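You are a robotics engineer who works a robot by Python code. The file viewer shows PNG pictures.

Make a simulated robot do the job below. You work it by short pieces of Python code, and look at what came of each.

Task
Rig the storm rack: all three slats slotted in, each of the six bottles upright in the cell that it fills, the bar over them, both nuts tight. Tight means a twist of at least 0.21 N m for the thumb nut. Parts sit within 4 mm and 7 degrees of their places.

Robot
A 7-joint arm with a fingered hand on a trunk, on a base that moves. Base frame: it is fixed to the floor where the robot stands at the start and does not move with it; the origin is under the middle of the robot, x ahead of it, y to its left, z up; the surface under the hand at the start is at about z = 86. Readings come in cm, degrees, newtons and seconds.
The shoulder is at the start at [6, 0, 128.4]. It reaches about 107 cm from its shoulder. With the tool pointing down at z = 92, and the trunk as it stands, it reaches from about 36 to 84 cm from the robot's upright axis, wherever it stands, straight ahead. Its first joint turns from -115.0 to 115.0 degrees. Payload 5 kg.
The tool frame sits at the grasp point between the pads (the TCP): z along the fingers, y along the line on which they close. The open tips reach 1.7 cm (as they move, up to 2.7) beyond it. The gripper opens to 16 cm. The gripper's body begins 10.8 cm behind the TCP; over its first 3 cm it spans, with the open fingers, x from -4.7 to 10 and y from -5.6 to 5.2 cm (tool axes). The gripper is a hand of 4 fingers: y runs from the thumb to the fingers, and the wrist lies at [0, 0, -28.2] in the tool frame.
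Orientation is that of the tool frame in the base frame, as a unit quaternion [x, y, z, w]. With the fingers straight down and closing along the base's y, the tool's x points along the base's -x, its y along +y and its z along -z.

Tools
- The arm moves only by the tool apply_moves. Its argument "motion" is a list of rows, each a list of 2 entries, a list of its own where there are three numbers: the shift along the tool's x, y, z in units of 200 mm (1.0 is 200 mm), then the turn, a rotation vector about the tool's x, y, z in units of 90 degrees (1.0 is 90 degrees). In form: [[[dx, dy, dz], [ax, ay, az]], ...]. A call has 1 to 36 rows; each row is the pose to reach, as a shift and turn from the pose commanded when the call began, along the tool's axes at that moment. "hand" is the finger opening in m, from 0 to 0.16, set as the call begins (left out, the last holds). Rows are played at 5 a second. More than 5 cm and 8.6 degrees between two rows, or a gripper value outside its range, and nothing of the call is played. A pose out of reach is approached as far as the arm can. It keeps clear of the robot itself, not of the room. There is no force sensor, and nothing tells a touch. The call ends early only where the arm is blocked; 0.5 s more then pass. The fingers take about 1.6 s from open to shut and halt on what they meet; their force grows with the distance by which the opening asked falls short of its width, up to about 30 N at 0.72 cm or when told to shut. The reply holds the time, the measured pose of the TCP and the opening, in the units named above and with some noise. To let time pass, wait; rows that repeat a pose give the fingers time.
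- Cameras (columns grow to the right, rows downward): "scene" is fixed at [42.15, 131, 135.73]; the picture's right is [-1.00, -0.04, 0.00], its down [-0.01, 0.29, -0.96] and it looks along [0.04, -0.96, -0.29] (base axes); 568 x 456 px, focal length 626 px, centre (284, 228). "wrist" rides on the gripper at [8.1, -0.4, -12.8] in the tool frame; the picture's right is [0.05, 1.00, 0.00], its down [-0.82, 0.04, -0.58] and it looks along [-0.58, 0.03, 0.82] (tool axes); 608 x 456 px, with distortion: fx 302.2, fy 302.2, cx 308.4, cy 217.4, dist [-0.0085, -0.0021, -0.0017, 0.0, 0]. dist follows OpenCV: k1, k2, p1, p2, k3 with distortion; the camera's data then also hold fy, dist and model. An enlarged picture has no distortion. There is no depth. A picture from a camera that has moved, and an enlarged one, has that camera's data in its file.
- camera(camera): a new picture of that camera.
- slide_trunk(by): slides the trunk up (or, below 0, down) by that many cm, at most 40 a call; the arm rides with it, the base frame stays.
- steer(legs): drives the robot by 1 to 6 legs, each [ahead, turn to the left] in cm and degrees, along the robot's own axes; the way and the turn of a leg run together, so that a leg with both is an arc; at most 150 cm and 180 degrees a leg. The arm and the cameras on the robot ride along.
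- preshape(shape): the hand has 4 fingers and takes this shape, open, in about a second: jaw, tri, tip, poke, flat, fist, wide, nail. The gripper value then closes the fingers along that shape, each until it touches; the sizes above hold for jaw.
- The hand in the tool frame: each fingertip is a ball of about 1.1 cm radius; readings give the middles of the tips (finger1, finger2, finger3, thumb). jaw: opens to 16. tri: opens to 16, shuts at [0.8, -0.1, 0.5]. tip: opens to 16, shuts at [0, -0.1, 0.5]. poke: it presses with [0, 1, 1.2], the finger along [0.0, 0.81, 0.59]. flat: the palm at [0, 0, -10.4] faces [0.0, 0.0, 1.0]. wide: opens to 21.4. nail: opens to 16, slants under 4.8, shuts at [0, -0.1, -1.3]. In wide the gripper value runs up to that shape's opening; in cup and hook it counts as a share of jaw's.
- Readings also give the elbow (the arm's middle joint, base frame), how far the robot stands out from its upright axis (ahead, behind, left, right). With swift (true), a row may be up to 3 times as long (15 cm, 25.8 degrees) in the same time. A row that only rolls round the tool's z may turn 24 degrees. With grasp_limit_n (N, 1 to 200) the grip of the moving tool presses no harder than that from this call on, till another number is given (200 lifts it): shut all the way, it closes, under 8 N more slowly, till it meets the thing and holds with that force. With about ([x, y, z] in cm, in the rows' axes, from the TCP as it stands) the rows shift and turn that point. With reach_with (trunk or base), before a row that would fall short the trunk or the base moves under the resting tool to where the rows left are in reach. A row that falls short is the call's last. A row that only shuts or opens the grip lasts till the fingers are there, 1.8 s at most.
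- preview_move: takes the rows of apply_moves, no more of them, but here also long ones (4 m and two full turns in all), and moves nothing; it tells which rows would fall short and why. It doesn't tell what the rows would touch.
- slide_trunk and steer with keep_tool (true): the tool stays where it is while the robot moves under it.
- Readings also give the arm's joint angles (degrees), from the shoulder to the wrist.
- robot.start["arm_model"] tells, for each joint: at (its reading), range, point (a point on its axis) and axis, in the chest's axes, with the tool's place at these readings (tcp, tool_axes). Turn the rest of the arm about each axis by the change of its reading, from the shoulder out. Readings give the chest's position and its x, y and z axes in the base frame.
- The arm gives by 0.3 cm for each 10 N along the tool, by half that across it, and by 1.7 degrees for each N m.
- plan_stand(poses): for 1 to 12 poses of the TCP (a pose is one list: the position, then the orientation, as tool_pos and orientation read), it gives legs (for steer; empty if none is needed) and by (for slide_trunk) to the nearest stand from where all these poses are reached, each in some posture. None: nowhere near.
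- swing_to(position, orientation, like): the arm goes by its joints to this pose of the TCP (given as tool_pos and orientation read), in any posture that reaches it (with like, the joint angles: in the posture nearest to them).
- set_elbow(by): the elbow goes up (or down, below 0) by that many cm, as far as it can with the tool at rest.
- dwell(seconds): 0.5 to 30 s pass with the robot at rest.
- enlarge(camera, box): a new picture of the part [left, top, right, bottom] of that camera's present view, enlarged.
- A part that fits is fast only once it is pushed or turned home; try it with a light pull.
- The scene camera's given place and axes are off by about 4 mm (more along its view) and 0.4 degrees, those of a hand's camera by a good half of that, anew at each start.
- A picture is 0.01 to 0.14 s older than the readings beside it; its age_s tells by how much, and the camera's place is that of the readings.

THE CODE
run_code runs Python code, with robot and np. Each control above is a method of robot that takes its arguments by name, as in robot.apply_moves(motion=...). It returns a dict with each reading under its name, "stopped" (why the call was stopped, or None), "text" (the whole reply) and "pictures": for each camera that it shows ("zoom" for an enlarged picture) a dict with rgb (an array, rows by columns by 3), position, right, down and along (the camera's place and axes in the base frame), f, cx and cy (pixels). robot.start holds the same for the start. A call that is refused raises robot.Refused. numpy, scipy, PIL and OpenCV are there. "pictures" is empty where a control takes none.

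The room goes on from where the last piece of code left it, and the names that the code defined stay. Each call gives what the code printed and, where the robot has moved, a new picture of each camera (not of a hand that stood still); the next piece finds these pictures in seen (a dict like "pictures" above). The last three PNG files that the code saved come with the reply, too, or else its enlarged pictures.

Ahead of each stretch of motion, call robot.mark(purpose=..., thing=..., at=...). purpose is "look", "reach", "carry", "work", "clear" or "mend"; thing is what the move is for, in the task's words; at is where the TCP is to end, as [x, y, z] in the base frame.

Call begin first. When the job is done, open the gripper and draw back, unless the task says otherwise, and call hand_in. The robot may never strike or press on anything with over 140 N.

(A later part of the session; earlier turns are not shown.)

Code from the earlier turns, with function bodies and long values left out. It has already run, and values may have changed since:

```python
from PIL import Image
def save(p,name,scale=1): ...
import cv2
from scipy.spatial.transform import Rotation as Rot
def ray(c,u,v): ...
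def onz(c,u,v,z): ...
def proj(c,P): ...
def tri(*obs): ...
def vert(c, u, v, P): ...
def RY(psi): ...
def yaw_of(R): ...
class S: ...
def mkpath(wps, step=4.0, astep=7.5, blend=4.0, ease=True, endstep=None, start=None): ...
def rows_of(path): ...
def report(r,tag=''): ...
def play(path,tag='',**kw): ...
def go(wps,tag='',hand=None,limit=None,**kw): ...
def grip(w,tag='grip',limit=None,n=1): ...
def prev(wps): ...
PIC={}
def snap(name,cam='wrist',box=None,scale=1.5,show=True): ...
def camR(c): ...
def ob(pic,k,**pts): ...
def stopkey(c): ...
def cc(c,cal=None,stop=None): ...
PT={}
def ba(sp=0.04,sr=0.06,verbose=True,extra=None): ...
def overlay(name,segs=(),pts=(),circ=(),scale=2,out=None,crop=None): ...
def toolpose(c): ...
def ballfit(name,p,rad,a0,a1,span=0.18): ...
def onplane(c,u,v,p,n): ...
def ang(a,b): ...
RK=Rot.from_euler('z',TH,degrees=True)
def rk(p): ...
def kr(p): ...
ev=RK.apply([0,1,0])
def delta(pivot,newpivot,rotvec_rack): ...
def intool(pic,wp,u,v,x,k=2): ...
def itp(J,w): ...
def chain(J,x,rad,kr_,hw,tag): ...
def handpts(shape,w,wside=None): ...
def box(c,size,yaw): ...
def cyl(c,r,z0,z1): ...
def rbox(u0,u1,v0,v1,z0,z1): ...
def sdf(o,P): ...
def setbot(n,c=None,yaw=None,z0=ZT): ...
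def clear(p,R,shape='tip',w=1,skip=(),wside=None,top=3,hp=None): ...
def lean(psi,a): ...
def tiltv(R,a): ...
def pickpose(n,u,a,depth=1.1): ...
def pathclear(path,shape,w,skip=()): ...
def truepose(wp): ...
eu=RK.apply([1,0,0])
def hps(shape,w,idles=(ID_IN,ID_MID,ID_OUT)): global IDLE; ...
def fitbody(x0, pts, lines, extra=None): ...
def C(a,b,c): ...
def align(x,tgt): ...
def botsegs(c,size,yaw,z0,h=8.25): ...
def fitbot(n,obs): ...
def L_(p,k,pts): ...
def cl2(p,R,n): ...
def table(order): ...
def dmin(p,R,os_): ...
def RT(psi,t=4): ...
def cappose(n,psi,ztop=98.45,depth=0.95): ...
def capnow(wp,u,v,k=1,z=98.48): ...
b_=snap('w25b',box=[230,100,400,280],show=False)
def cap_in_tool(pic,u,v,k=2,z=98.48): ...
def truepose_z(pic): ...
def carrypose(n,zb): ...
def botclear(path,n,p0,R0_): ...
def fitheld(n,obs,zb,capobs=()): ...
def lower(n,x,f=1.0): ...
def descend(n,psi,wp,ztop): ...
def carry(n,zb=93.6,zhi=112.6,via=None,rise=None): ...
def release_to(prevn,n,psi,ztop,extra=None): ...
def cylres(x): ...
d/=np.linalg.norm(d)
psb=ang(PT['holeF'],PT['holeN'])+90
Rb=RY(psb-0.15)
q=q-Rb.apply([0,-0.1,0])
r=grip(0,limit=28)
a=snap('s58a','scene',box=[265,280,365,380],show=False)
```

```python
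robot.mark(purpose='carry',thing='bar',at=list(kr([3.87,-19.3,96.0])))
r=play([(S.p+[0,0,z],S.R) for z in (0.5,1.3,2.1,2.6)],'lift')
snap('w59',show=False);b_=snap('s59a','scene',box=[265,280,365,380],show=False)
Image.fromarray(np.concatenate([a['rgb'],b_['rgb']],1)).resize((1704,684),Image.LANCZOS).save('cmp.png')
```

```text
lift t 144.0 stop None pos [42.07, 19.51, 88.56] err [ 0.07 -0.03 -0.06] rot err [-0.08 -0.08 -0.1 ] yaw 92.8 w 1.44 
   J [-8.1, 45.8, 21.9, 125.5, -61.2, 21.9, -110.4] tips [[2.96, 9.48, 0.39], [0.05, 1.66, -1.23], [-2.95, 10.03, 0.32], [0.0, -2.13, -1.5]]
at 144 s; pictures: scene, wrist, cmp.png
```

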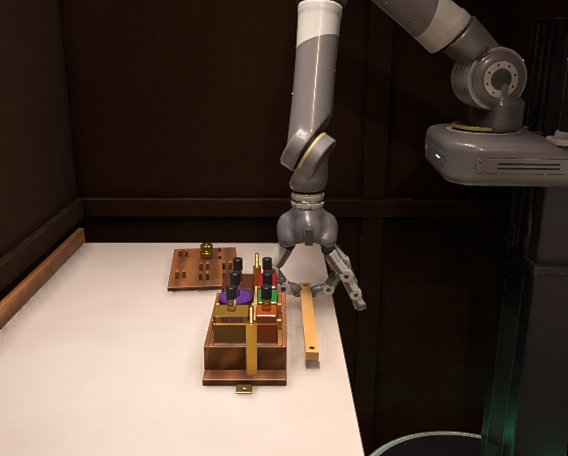

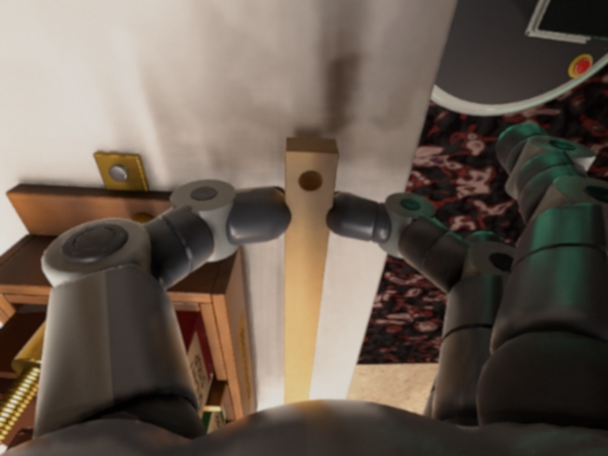

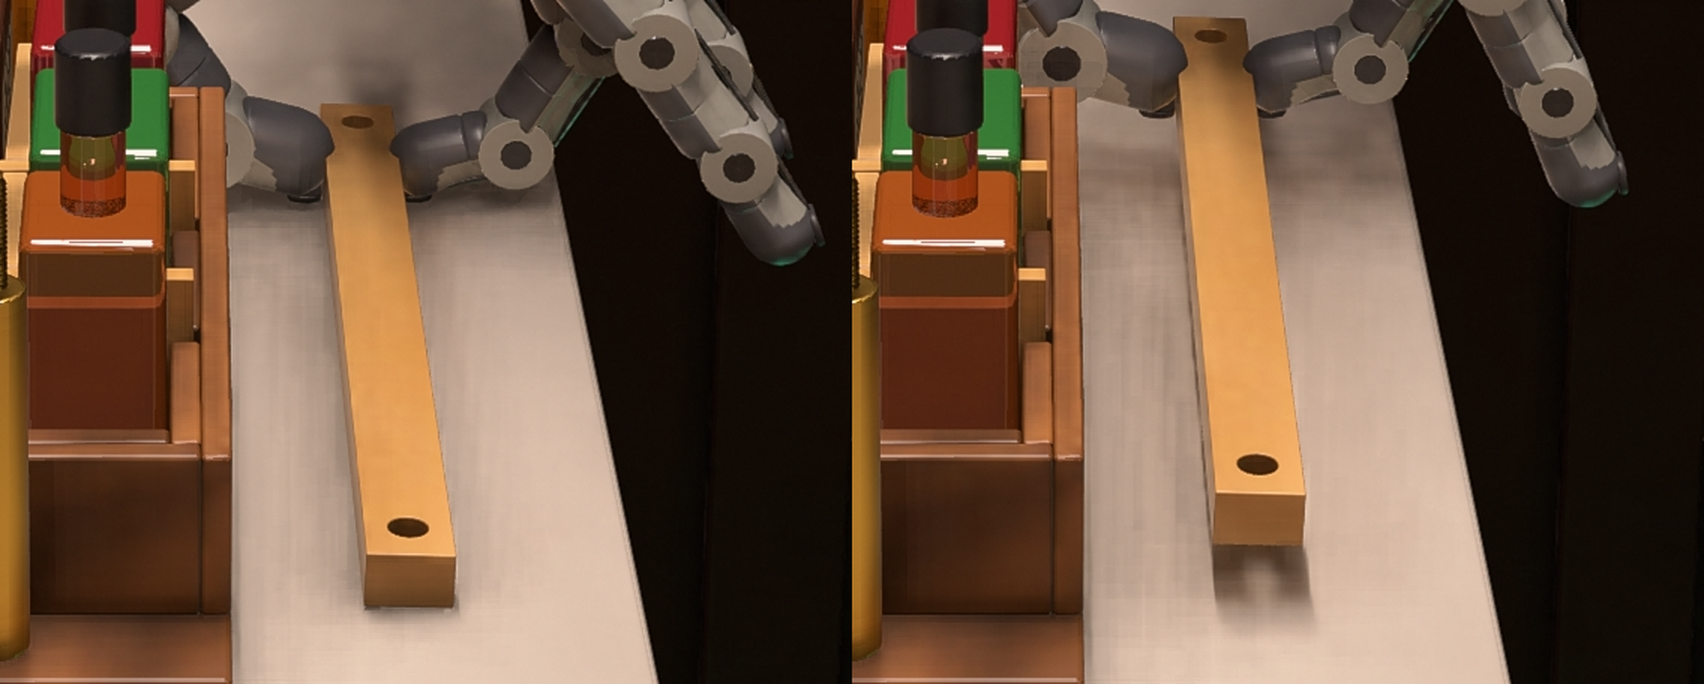

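```python
r=robot.dwell(seconds=1.0);report(r,'dwell')
snap('w60',show=False);c_=snap('s60a','scene',box=[265,280,365,380],show=False)
Image.fromarray(np.concatenate([b_['rgb'],c_['rgb']],1)).resize((1704,684),Image.LANCZOS).save('cmp.png')
def darkblob(pic,u,v,rx=22,ry=14,th=0.5):
    g=PIC[pic]['rgb'].astype(float).mean(2);u0,v0=int(u-rx),int(v-ry);s_=g[v0:v0+2*ry,u0:u0+2*rx];bg=np.median(s_);lo=s_.min()
    m=(s_<lo+(bg-lo)*th).astype(np.uint8);n,lab,st,cen=cv2.connectedComponentsWithStats(m)
    j=1+np.argmin(np.linalg.norm(cen[1:]-[rx,ry],axis=1));return cen[j]+[u0+.5,v0+.5]
for p in ('s59a','s60a'): print(darkblob(p,270,310,18,12),darkblob(p,239,25,14,8))
```

```text
dwell t 145.0 stop None pos [42.09, 19.52, 88.53] err [ 0.09 -0.02 -0.09] rot err [-0.  -0.  -0.1] yaw 92.8 w 1.44 
   J [-8.0, 45.9, 21.9, 125.4, -61.1, 21.9, -110.4] tips [[2.96, 9.48, 0.39], [0.05, 1.66, -1.23], [-2.95, 10.03, 0.32], [0.0, -2.13, -1.5]]
[270.61 309.91] [239.52  24.21]
[269.08 310.53] [239.25  24.99]
at 145 s; pictures: scene, wrist, cmp.png
```

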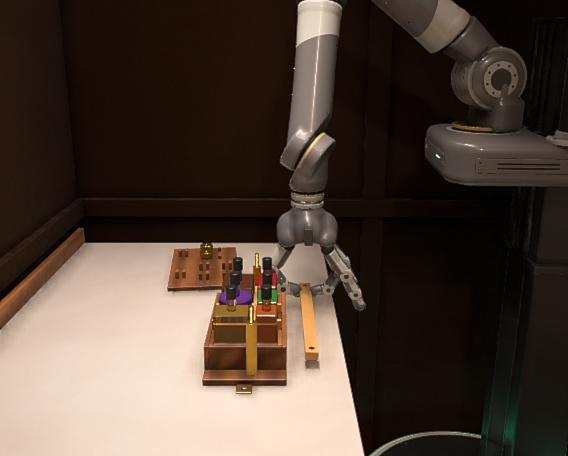

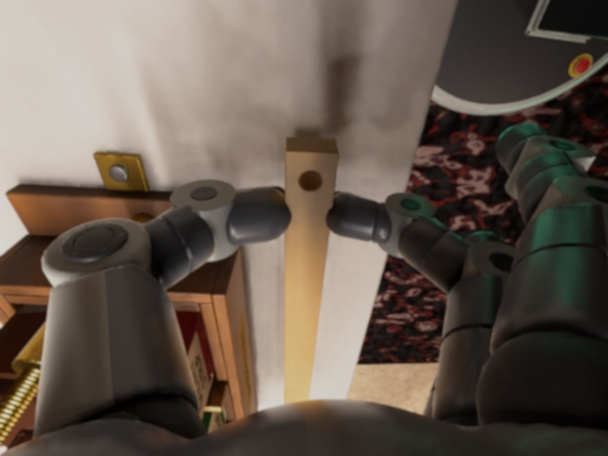

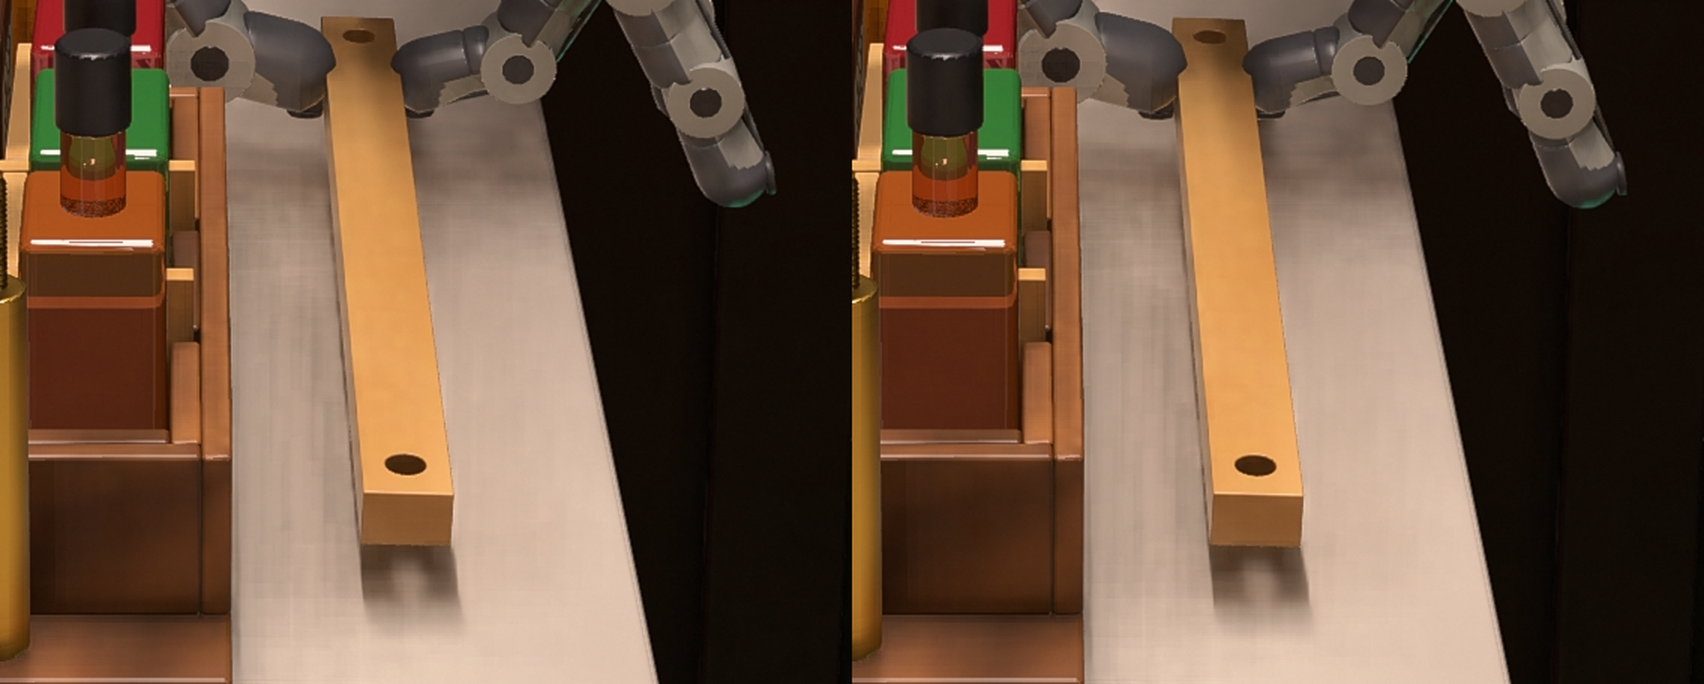

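```python
LB=23.77
def barpose(wp,wuv,sp,suv_far,suv_near,sp2=None):
    if suv_far is not None: F,e=tri((cc(wp),*wuv),(cc(sp),*suv_far))
    else: F,e=wuv,None
    o,dd=ray(cc(sp2 or sp),*suv_near);b=(o-F)@dd;t=-b-np.sqrt(b*b-((o-F)@(o-F)-LB**2));return F,o+t*dd,e
snap('w60a',box=[250,120,370,240],show=False)
g=PIC['w60a']['rgb'];Image.fromarray(g).save('w60a.png')
uv=proj(cc('w60a'),onz(cc('w60'),310,181,90))[0];print(uv)
F,N,e=barpose('w60',(310.3,181.2),'s60a',(239.25,24.99),(269.08,310.53));print(rk(F),rk(N),e)
def baralign(F,N,Ft,Nt):
    a=(N-F)/np.linalg.norm(N-F);b=(Nt-Ft)/np.linalg.norm(Nt-Ft);ax=np.cross(a,b);D=Rot.from_rotvec(ax/np.linalg.norm(ax)*np.arcsin(np.linalg.norm(ax)))
    return Ft+D.apply(S.p-F),D*S.R
zt_=101.6
Ft=np.r_[PT['postF'][:2],zt_];Nt=np.r_[PT['postN'][:2],zt_]
p1,R1=baralign(F,N,Ft,Nt);print(p1,np.degrees((R1*S.R.inv()).as_rotvec()))
wps=[([S.p[0]-0.2,S.p[1],p1[2]+1.6],R1),(p1+[0,0,1.6],R1),(p1,R1)]
path=mkpath(wps,step=2.0,blend=2.5)
p0,R0_=S.p.copy(),S.R
loc=np.array([F+(N-F)*t+s_*RK.apply([1.05,0,0])-[0,0,1.4] for t in np.linspace(-.06,1.06,60) for s_ in(-1,0,1)]);H=(np.c_[R0_.inv().apply(loc-p0),np.zeros(len(loc))],['bar']*len(loc))
print([clear(p,R,hp=H,skip=['table'])[0][:2] for p,R in path])
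```

```text
[304.06 230.71]
[ -5.28 -26.1   90.17] [-5.45 -2.36 89.11] [0.01, 0.01]
[ 50.94  24.87 100.14] [ 2.56  0.11 -0.35]
[(2.88, 'walls'), (2.92, 'walls'), (3.45, 'walls'), (4.38, 'x2'), (4.71, 'mint'), (5.15, 'mint'), (4.89, 'mint'), (3.83, 'mint'), (2.59, 'mint'), (2.1, 'cherry'), (2.1, 'cherry'), (2.1, 'cherry'), (1.33, 'cherry'), (0.51, 'cherry')]
at 145 s; pictures: w60a.png
```

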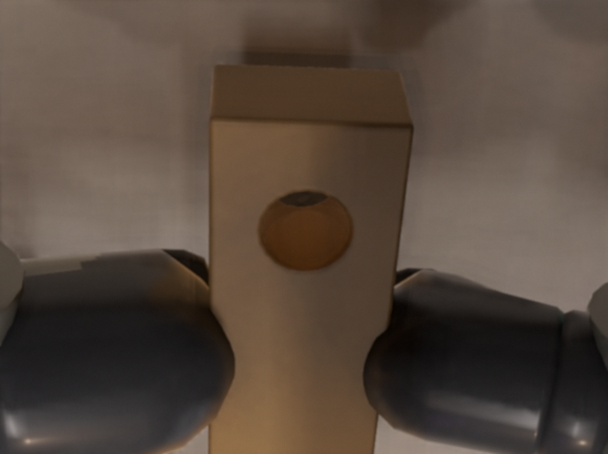

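```python
D=Rot.from_rotvec(ev*1.8,degrees=True);p1=Ft+D.apply(p1-Ft);R1=D*R1
wps=[([S.p[0]-0.3,S.p[1],p1[2]+1.7],R1),(p1+[0,0,1.7],R1),(p1,R1)]
path=mkpath(wps,step=2.0,blend=2.5);print(min(clear(p,R,hp=H,skip=['table'])[0][:2] for p,R in path))
r=play(path,'over posts')
snap('w61',show=False);snap('w61a',box=[210,100,410,410],scale=2)
snap('s61a','scene',box=[215,235,310,330],scale=2)
snap('w61b',box=[250,120,370,240],show=False)
```

```text
(0.54, 'cherry')
over posts t 148.1 stop None pos [50.89, 24.99, 99.92] err [-0.01  0.12 -0.22] rot err [-0.09 -0.07  0.22] yaw 92.7 w 1.43 
   J [4.7, 43.3, 40.2, 109.4, -49.2, 48.5, -139.2] tips [[2.96, 9.48, 0.39], [0.05, 1.66, -1.23], [-2.95, 10.03, 0.32], [0.0, -2.13, -1.5]]
at 148 s; pictures: scene, wrist, w61a.png, s61a.png
```

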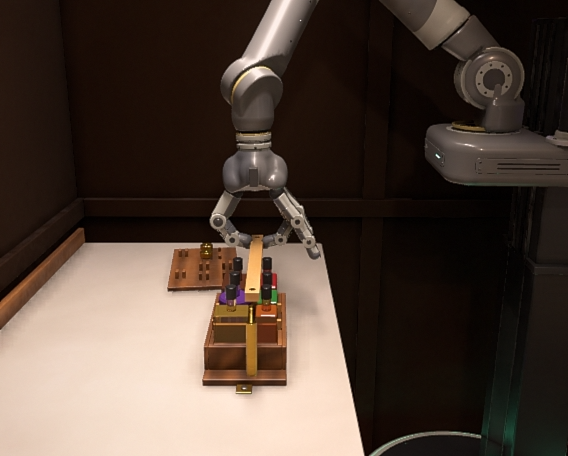

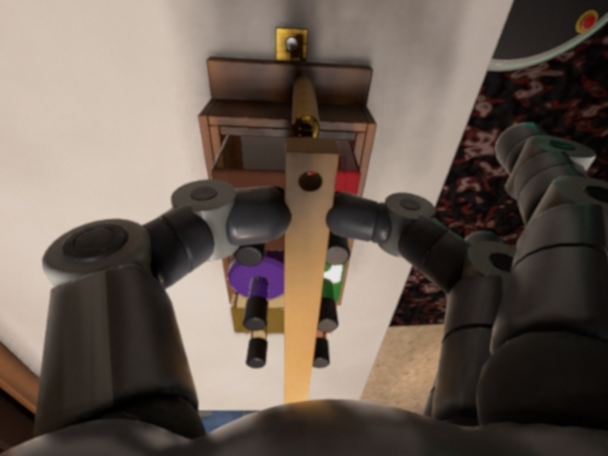

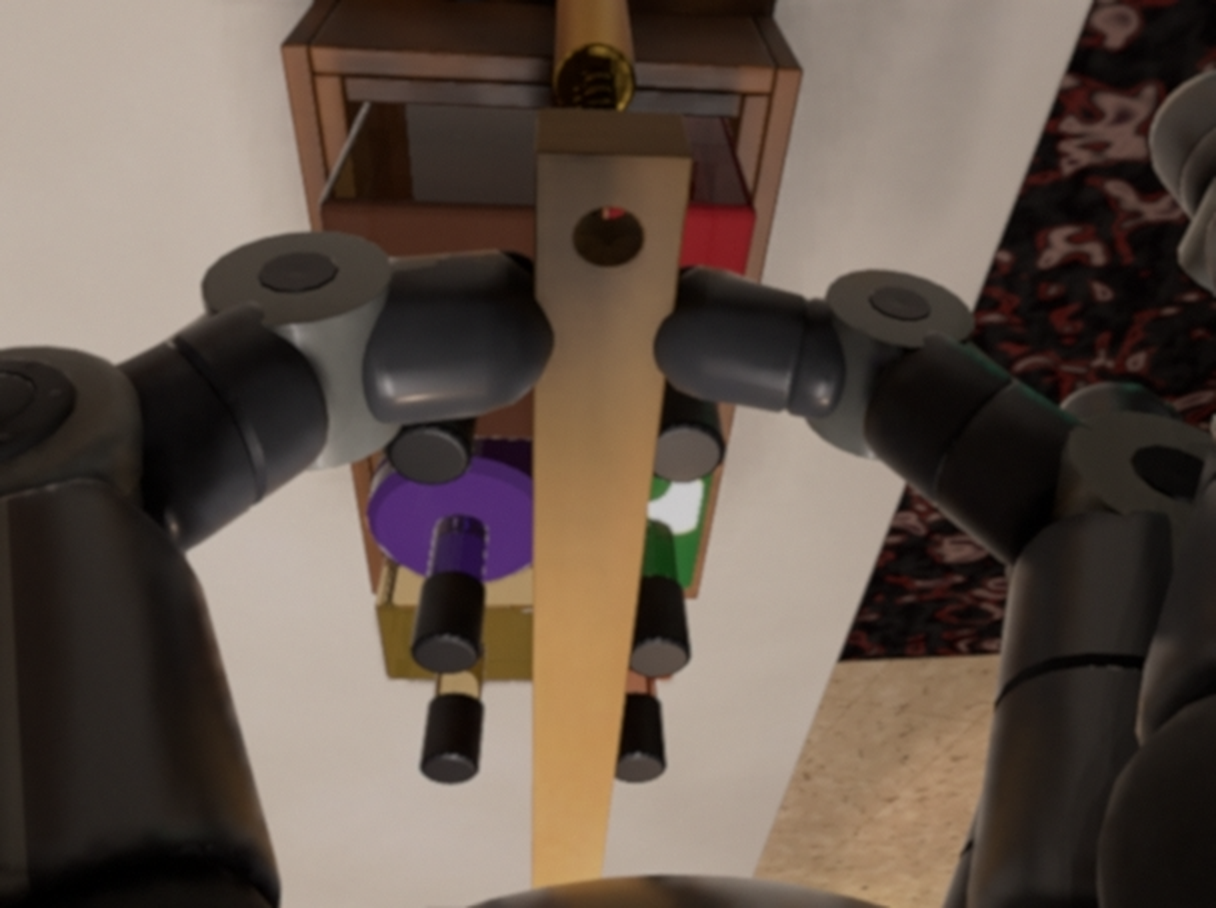

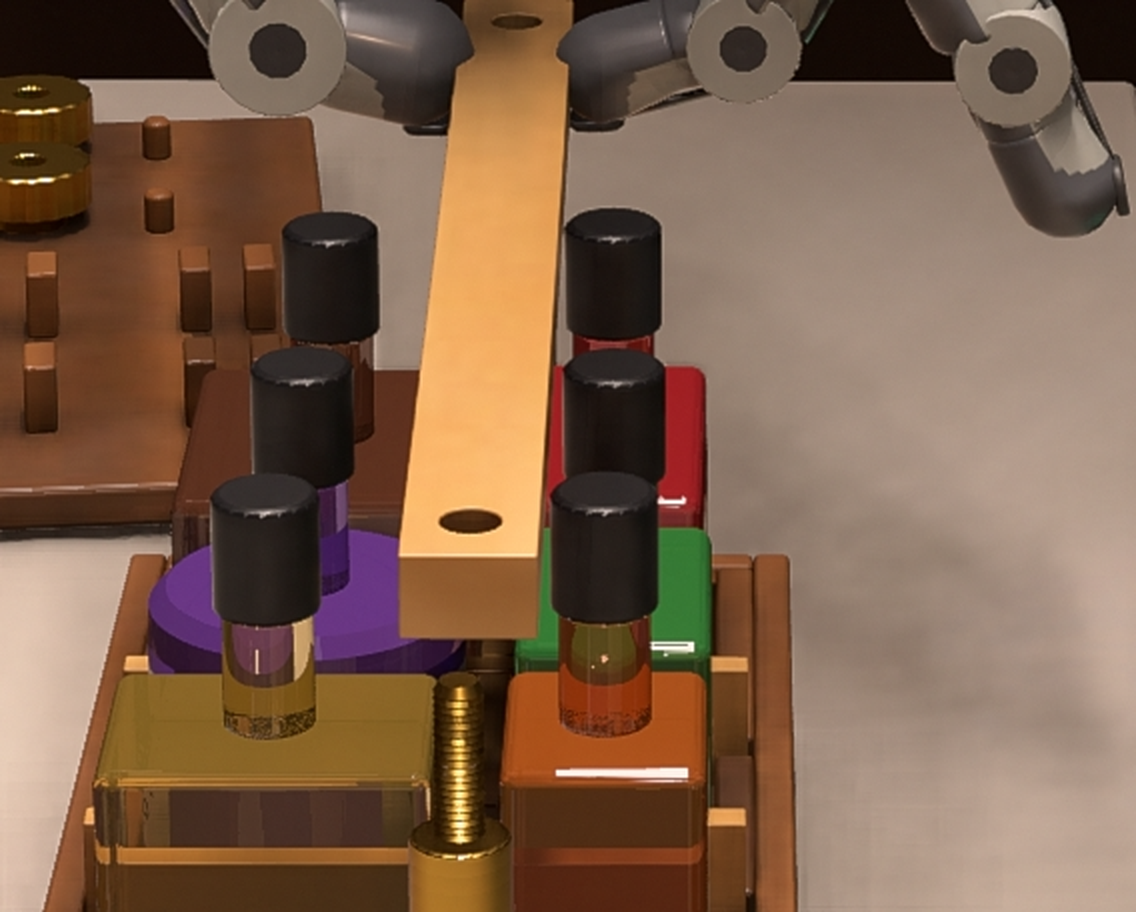

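```python
ob('w61a',2,farL=(283,46),farR=(802,69),chR=(688,453),miR=(658,657),orR=(640,767),vaR=(450,767));ob('s61a',2,postN=(458,680),chR=(613,224),miR=(614,365),orR=(604,492),vaR=(264,493))
ba(sp=0.07,sr=0.08,verbose=False);O=PT['inNR'].copy();O[2]=0
F,N,e=barpose('w61a',(608/2,236/2),'s61a',(516/2,21/2),(470.5/2,521/2));print('F',rk(F),'N',rk(N),e)
print('posts',rk(PT['postF']),rk(PT['postN']),'far shoulder',rk(onz(cc('w61a'),594/2,81/2,95.8)),'cherry cap',rk(PT['chR']))
print('shoulders', vert(cc('s61a'),460/2,838/2,PT['postN']), vert(cc('s50a'),404/2,790/2,PT['postF']))
```

```text
cost 77.14957830124592 n 242 
wrist [-0.18  0.16  0.31  0.02  0.02 -0.21] [0.04 0.08 0.12 0.06 0.07 0.06] 
scene [-0.06 -0.29 -0.3   0.07  0.21 -0.07] [0.12 0.17 0.18 0.06 0.06 0.08]
big []
F [  3.81 -21.22 101.56] N [  3.62   2.54 101.16] [0.03, 0.03]
posts [  3.87 -21.24  98.45] [ 3.85  2.56 98.57] far shoulder [  3.94 -21.23  95.8 ] cherry cap [  1.81 -15.07  99.66]
shoulders [50.22 46.71 95.91] [51.27 22.94 95.87]
at 148 s; pictures: none, as the robot has not moved
```

```python
Ft=kr([3.89,-21.24,100.5]);Nt=kr([3.87,2.54,100.25])
p1,R1=baralign(F,N,Ft,Nt);print(np.degrees((R1*S.R.inv()).as_rotvec()),p1-S.p)
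r=play([(p1+[0,0,0.9],R1),(p1+[0,0,0.45],R1),(p1,R1)],'at tips')
snap('w62',show=False);snap('w62a',box=[210,100,410,410],scale=2)
snap('s62a','scene',box=[215,240,310,335],scale=2)
```

```text
[ 0.36  0.01 -0.42] [ 0.09 -0.   -1.05]
at tips t 149.1 stop None pos [50.96, 24.78, 98.81] err [-0.03 -0.09 -0.28] rot err [-0.05 -0.14 -0.02] yaw 92.1 w 1.44 
   J [4.6, 44.4, 39.5, 109.4, -49.5, 46.9, -138.1] tips [[2.96, 9.48, 0.39], [0.05, 1.66, -1.23], [-2.95, 10.03, 0.32], [0.0, -2.13, -1.5]]
at 149 s; pictures: scene, wrist, w62a.png, s62a.png
```

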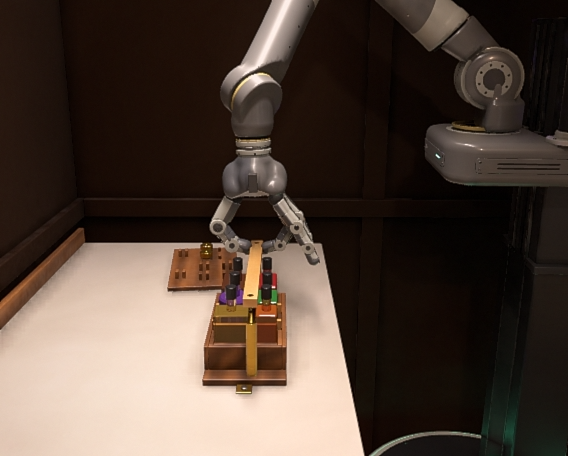

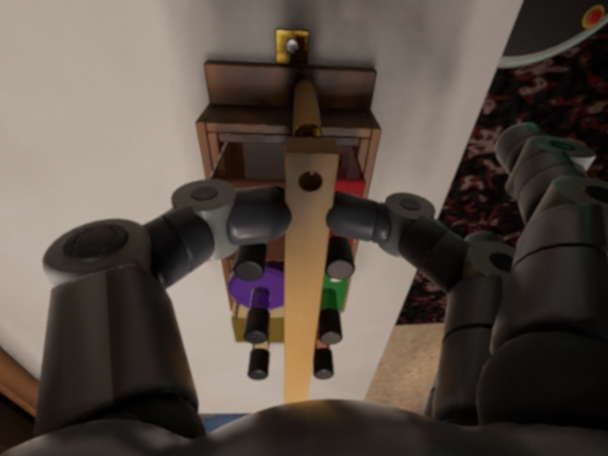

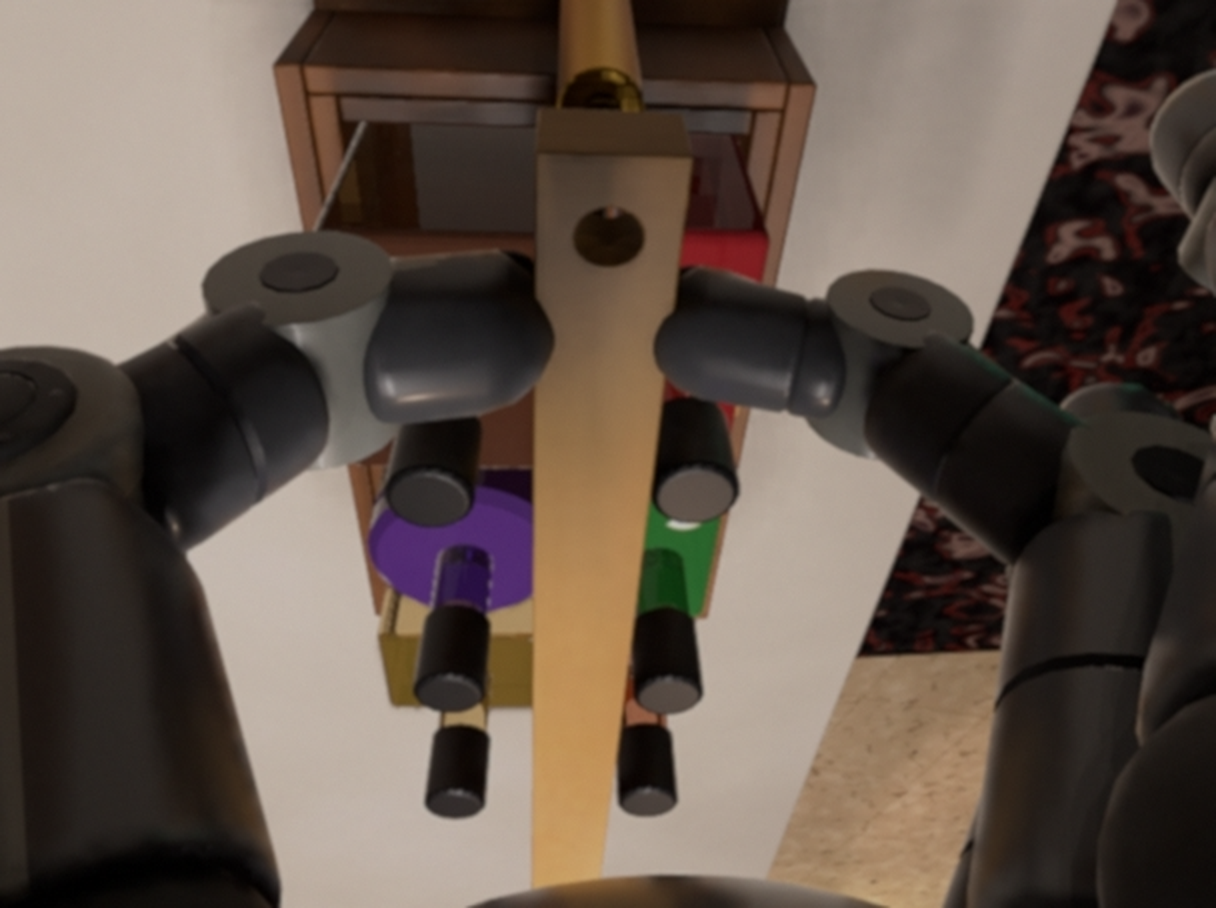

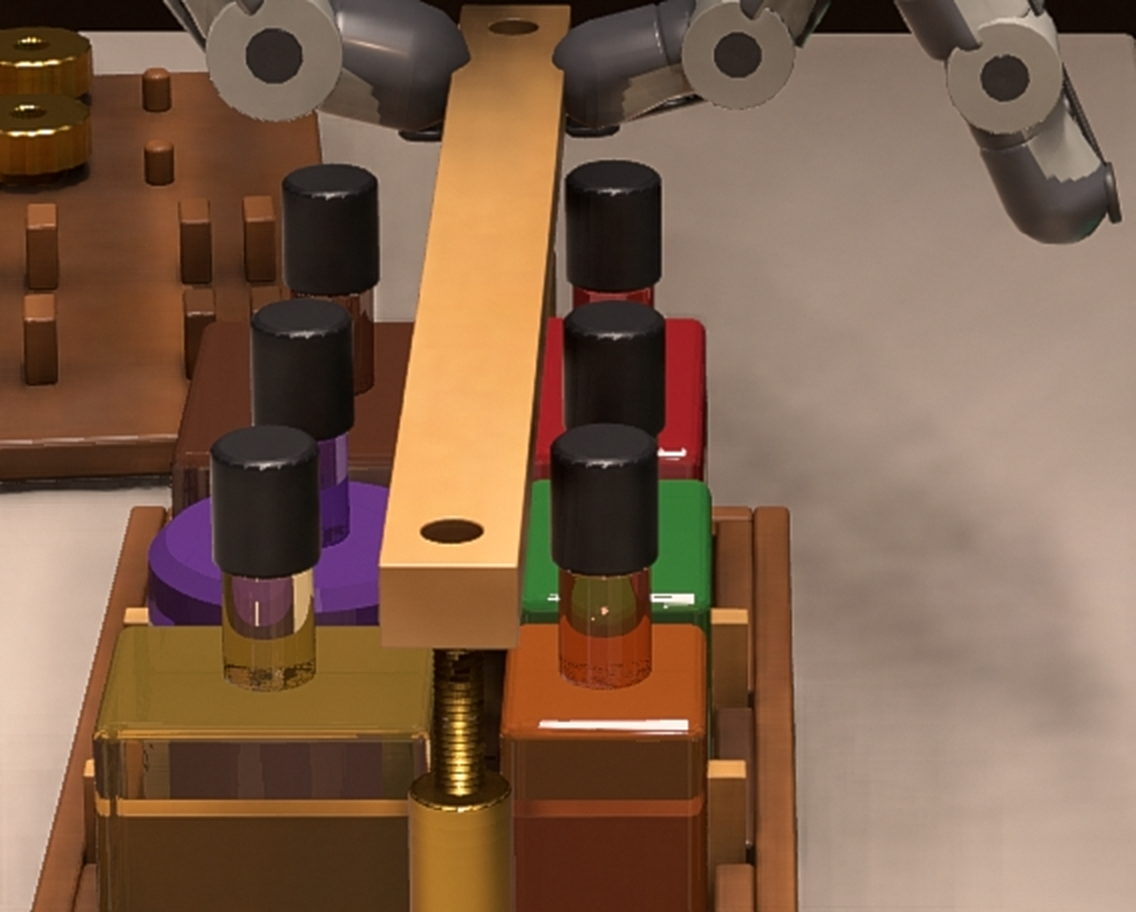

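```python
ob('w62a',2,farL=(275,67),farR=(816,84),chR=(696,493),miR=(668,693),orR=(647,802),vaR=(455,803))
ba(sp=0.07,sr=0.08,verbose=False);O=PT['inNR'].copy();O[2]=0
F,N,e=barpose('w62a',(609/2,236/2),'s62a',(512.5/2,26.5/2),(452/2,531/2));print('F',rk(F),'N',rk(N),e)
print('posts',rk(PT['postF']),rk(PT['postN']))
```

```text
cost 81.92265104738127 n 248 
wrist [-0.16  0.16  0.28  0.03 -0.   -0.24] [0.03 0.08 0.12 0.06 0.06 0.06] 
scene [-0.08 -0.29 -0.33  0.08  0.22 -0.09] [0.11 0.17 0.18 0.06 0.06 0.07]
big []
F [  3.86 -21.3  100.5 ] N [  3.92   2.47 100.2 ] [0.0, 0.0]
posts [  3.87 -21.24  98.48] [ 3.85  2.57 98.59]
at 149 s; pictures: none, as the robot has not moved
```

```python
p1,R1=baralign(F,N,kr([3.87,-21.23,F[2]-0.1]),kr([3.86,2.55,N[2]-0.1]))
r=play([(p1,R1),(p1-[0,0,0.25],R1),(p1-[0,0,0.6],R1),(p1-[0,0,1.0],R1)],'thread on')
snap('w63',show=False);snap('w63b',box=[250,120,370,240],scale=1)
snap('s63a','scene',box=[215,240,310,335],scale=2)
```

```text
thread on t 150.3 stop None pos [51.1, 24.97, 97.93] err [ 0.11  0.03 -0.06] rot err [-0.05 -0.14 -0.18] yaw 92.1 w 1.41 
   J [3.8, 45.5, 38.7, 109.0, -50.1, 46.0, -137.2] tips [[2.96, 9.48, 0.39], [0.05, 1.66, -1.23], [-2.95, 10.03, 0.32], [0.0, -2.13, -1.5]]
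at 150 s; pictures: scene, wrist, w63b.png, s63a.png
```

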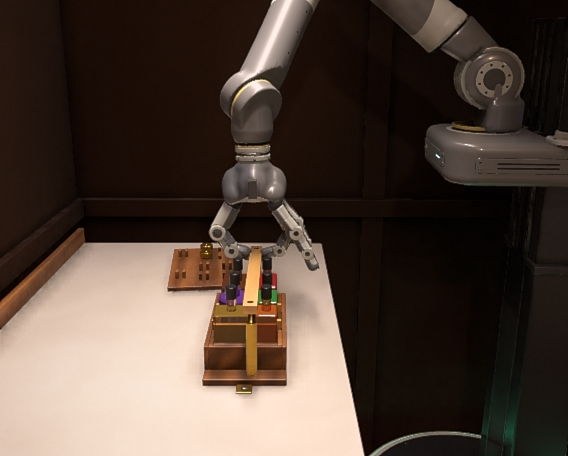

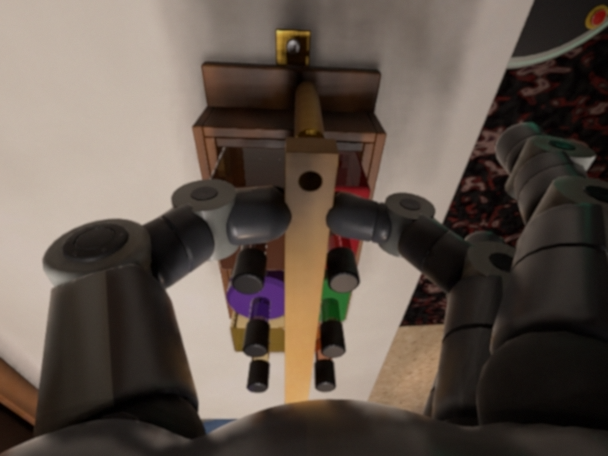

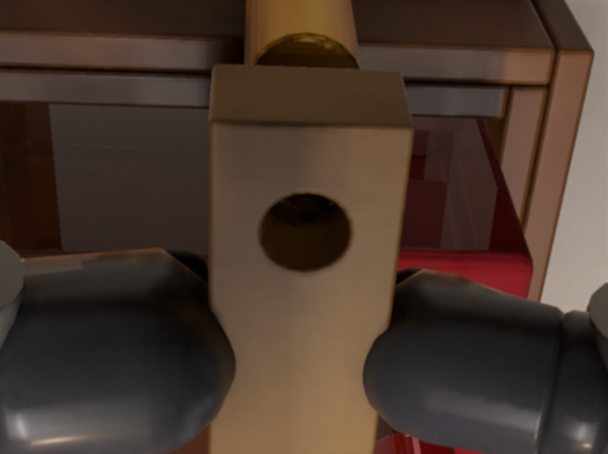

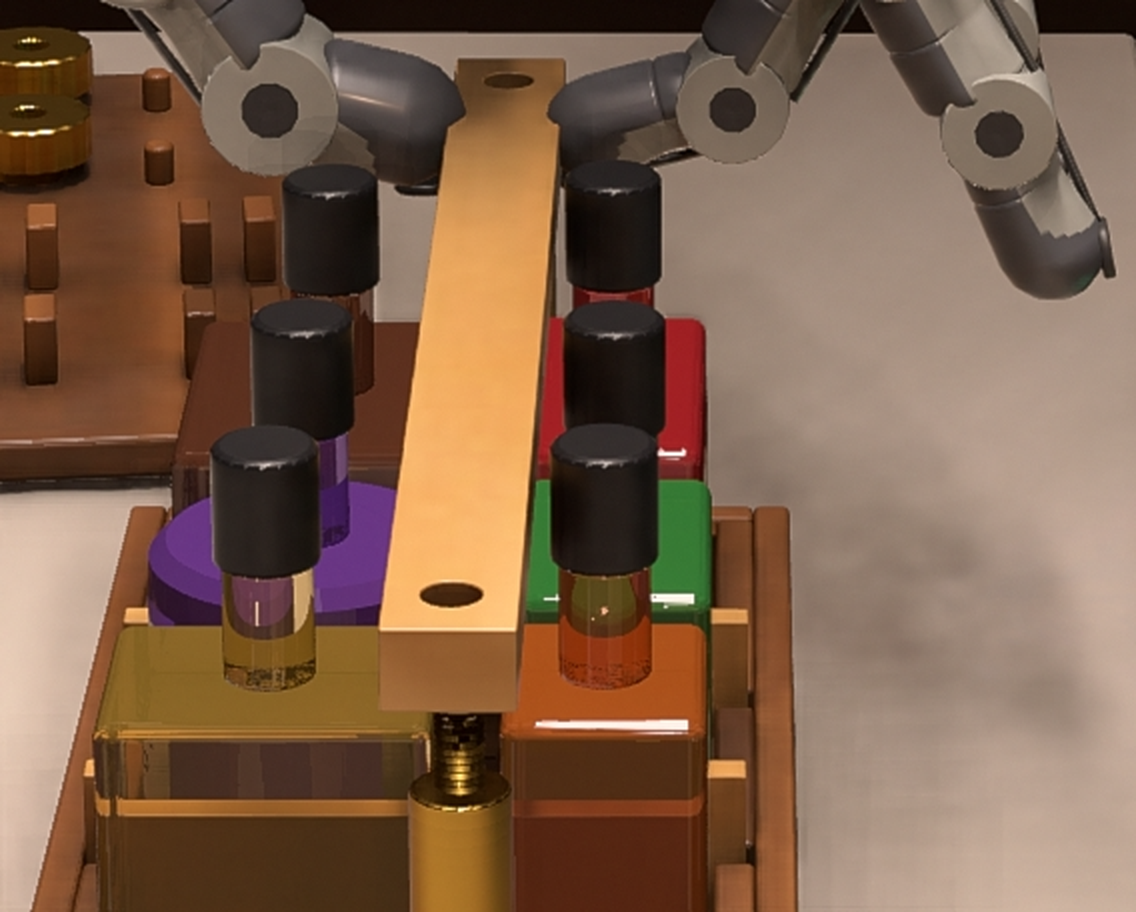

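```python
Fn=F.copy();Fn[2]=99.5
D=Rot.from_rotvec(eu*0.7,degrees=True);p1=Fn+D.apply(S.p-Fn)+RK.apply([-0.04,0,-2.25]);R1=D*S.R
r=go([(p1,R1)],'seat',step=0.8,endstep=0.25)
snap('w64',show=False);snap('w64b',box=[250,120,370,240],scale=1)
snap('s64a','scene',box=[215,250,310,345],scale=2)
```

```text
seat t 151.6 stop None pos [51.05, 24.99, 95.71] err [ 0.1   0.03 -0.06] rot err [ 0.23 -0.16 -0.04] yaw 92.2 w 1.4 
   J [3.4, 47.8, 37.5, 109.0, -50.9, 43.0, -135.8] tips [[2.96, 9.48, 0.39], [0.05, 1.66, -1.23], [-2.95, 10.03, 0.32], [0.0, -2.13, -1.5]]
at 152 s; pictures: scene, wrist, w64b.png, s64a.png
```

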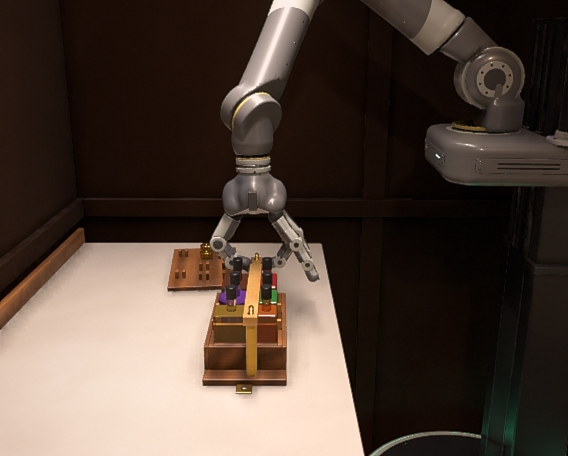

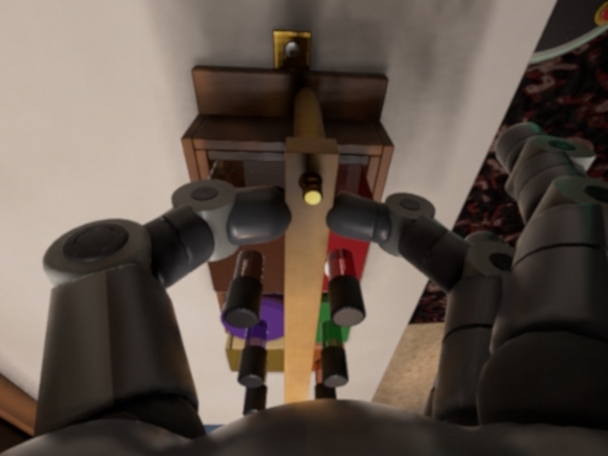

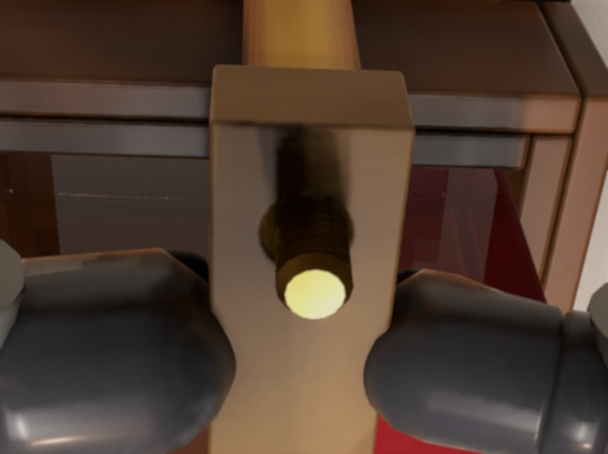

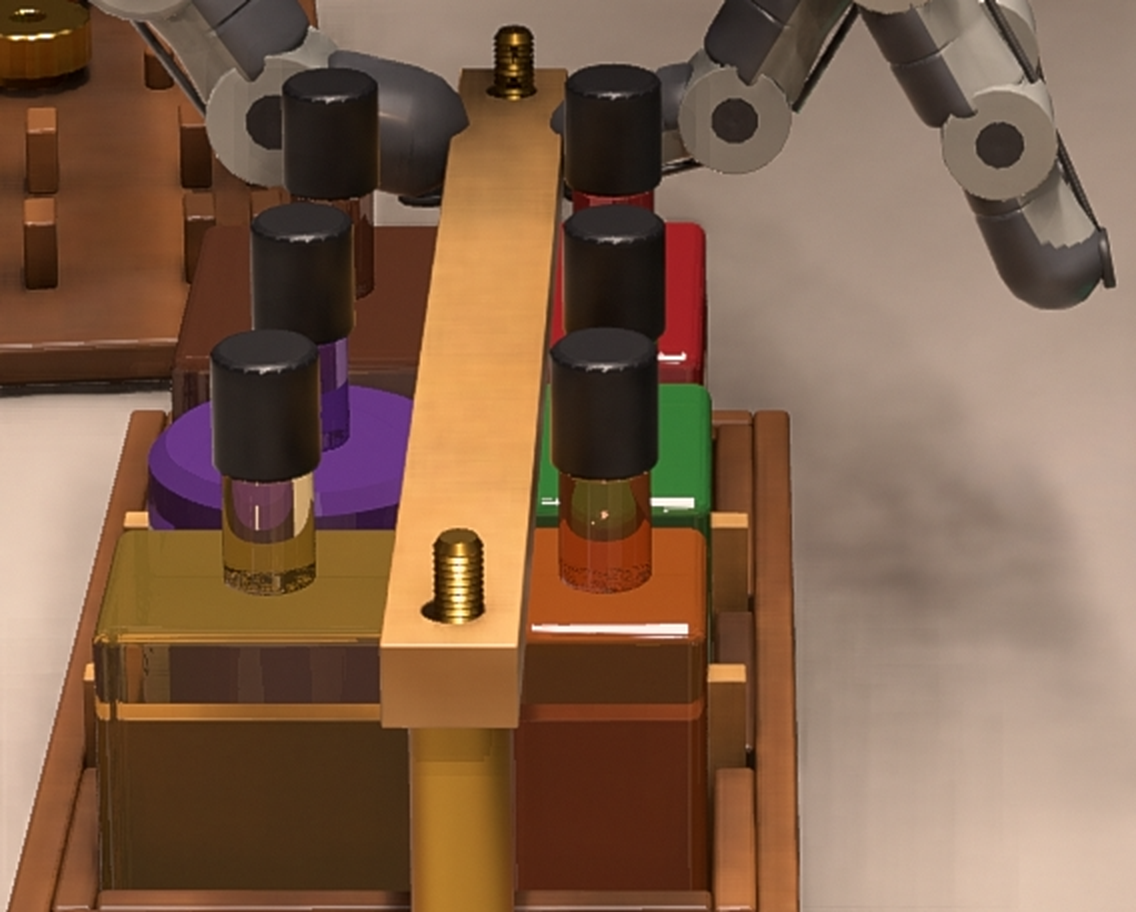

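```python
ims=[snap('sn%d'%j,'scene',box=[160,215,255,291],show=False)['rgb'].astype(float) for j in range(3)]
im=np.mean(ims,0);im=(255*(im/255)**0.7).astype(np.uint8)
Image.fromarray(im).crop((200,130,400,290)).resize((1200,960),Image.LANCZOS).save('nuts.png')
for nm,bx in (('w8c',(380,200,460,320)),('d',(70,190,250,290))):
    g=PIC[nm]['rgb'];g=(255*(g/255)**0.7).astype(np.uint8);w_,h_=bx[2]-bx[0],bx[3]-bx[1];f=900/max(w_,h_)
    Image.fromarray(g).crop(bx).resize((int(w_*f),int(h_*f)),Image.LANCZOS).save('n_'+nm+'.png')
```

```text
at 152 s; pictures: nuts.png, n_w8c.png, n_d.png
```

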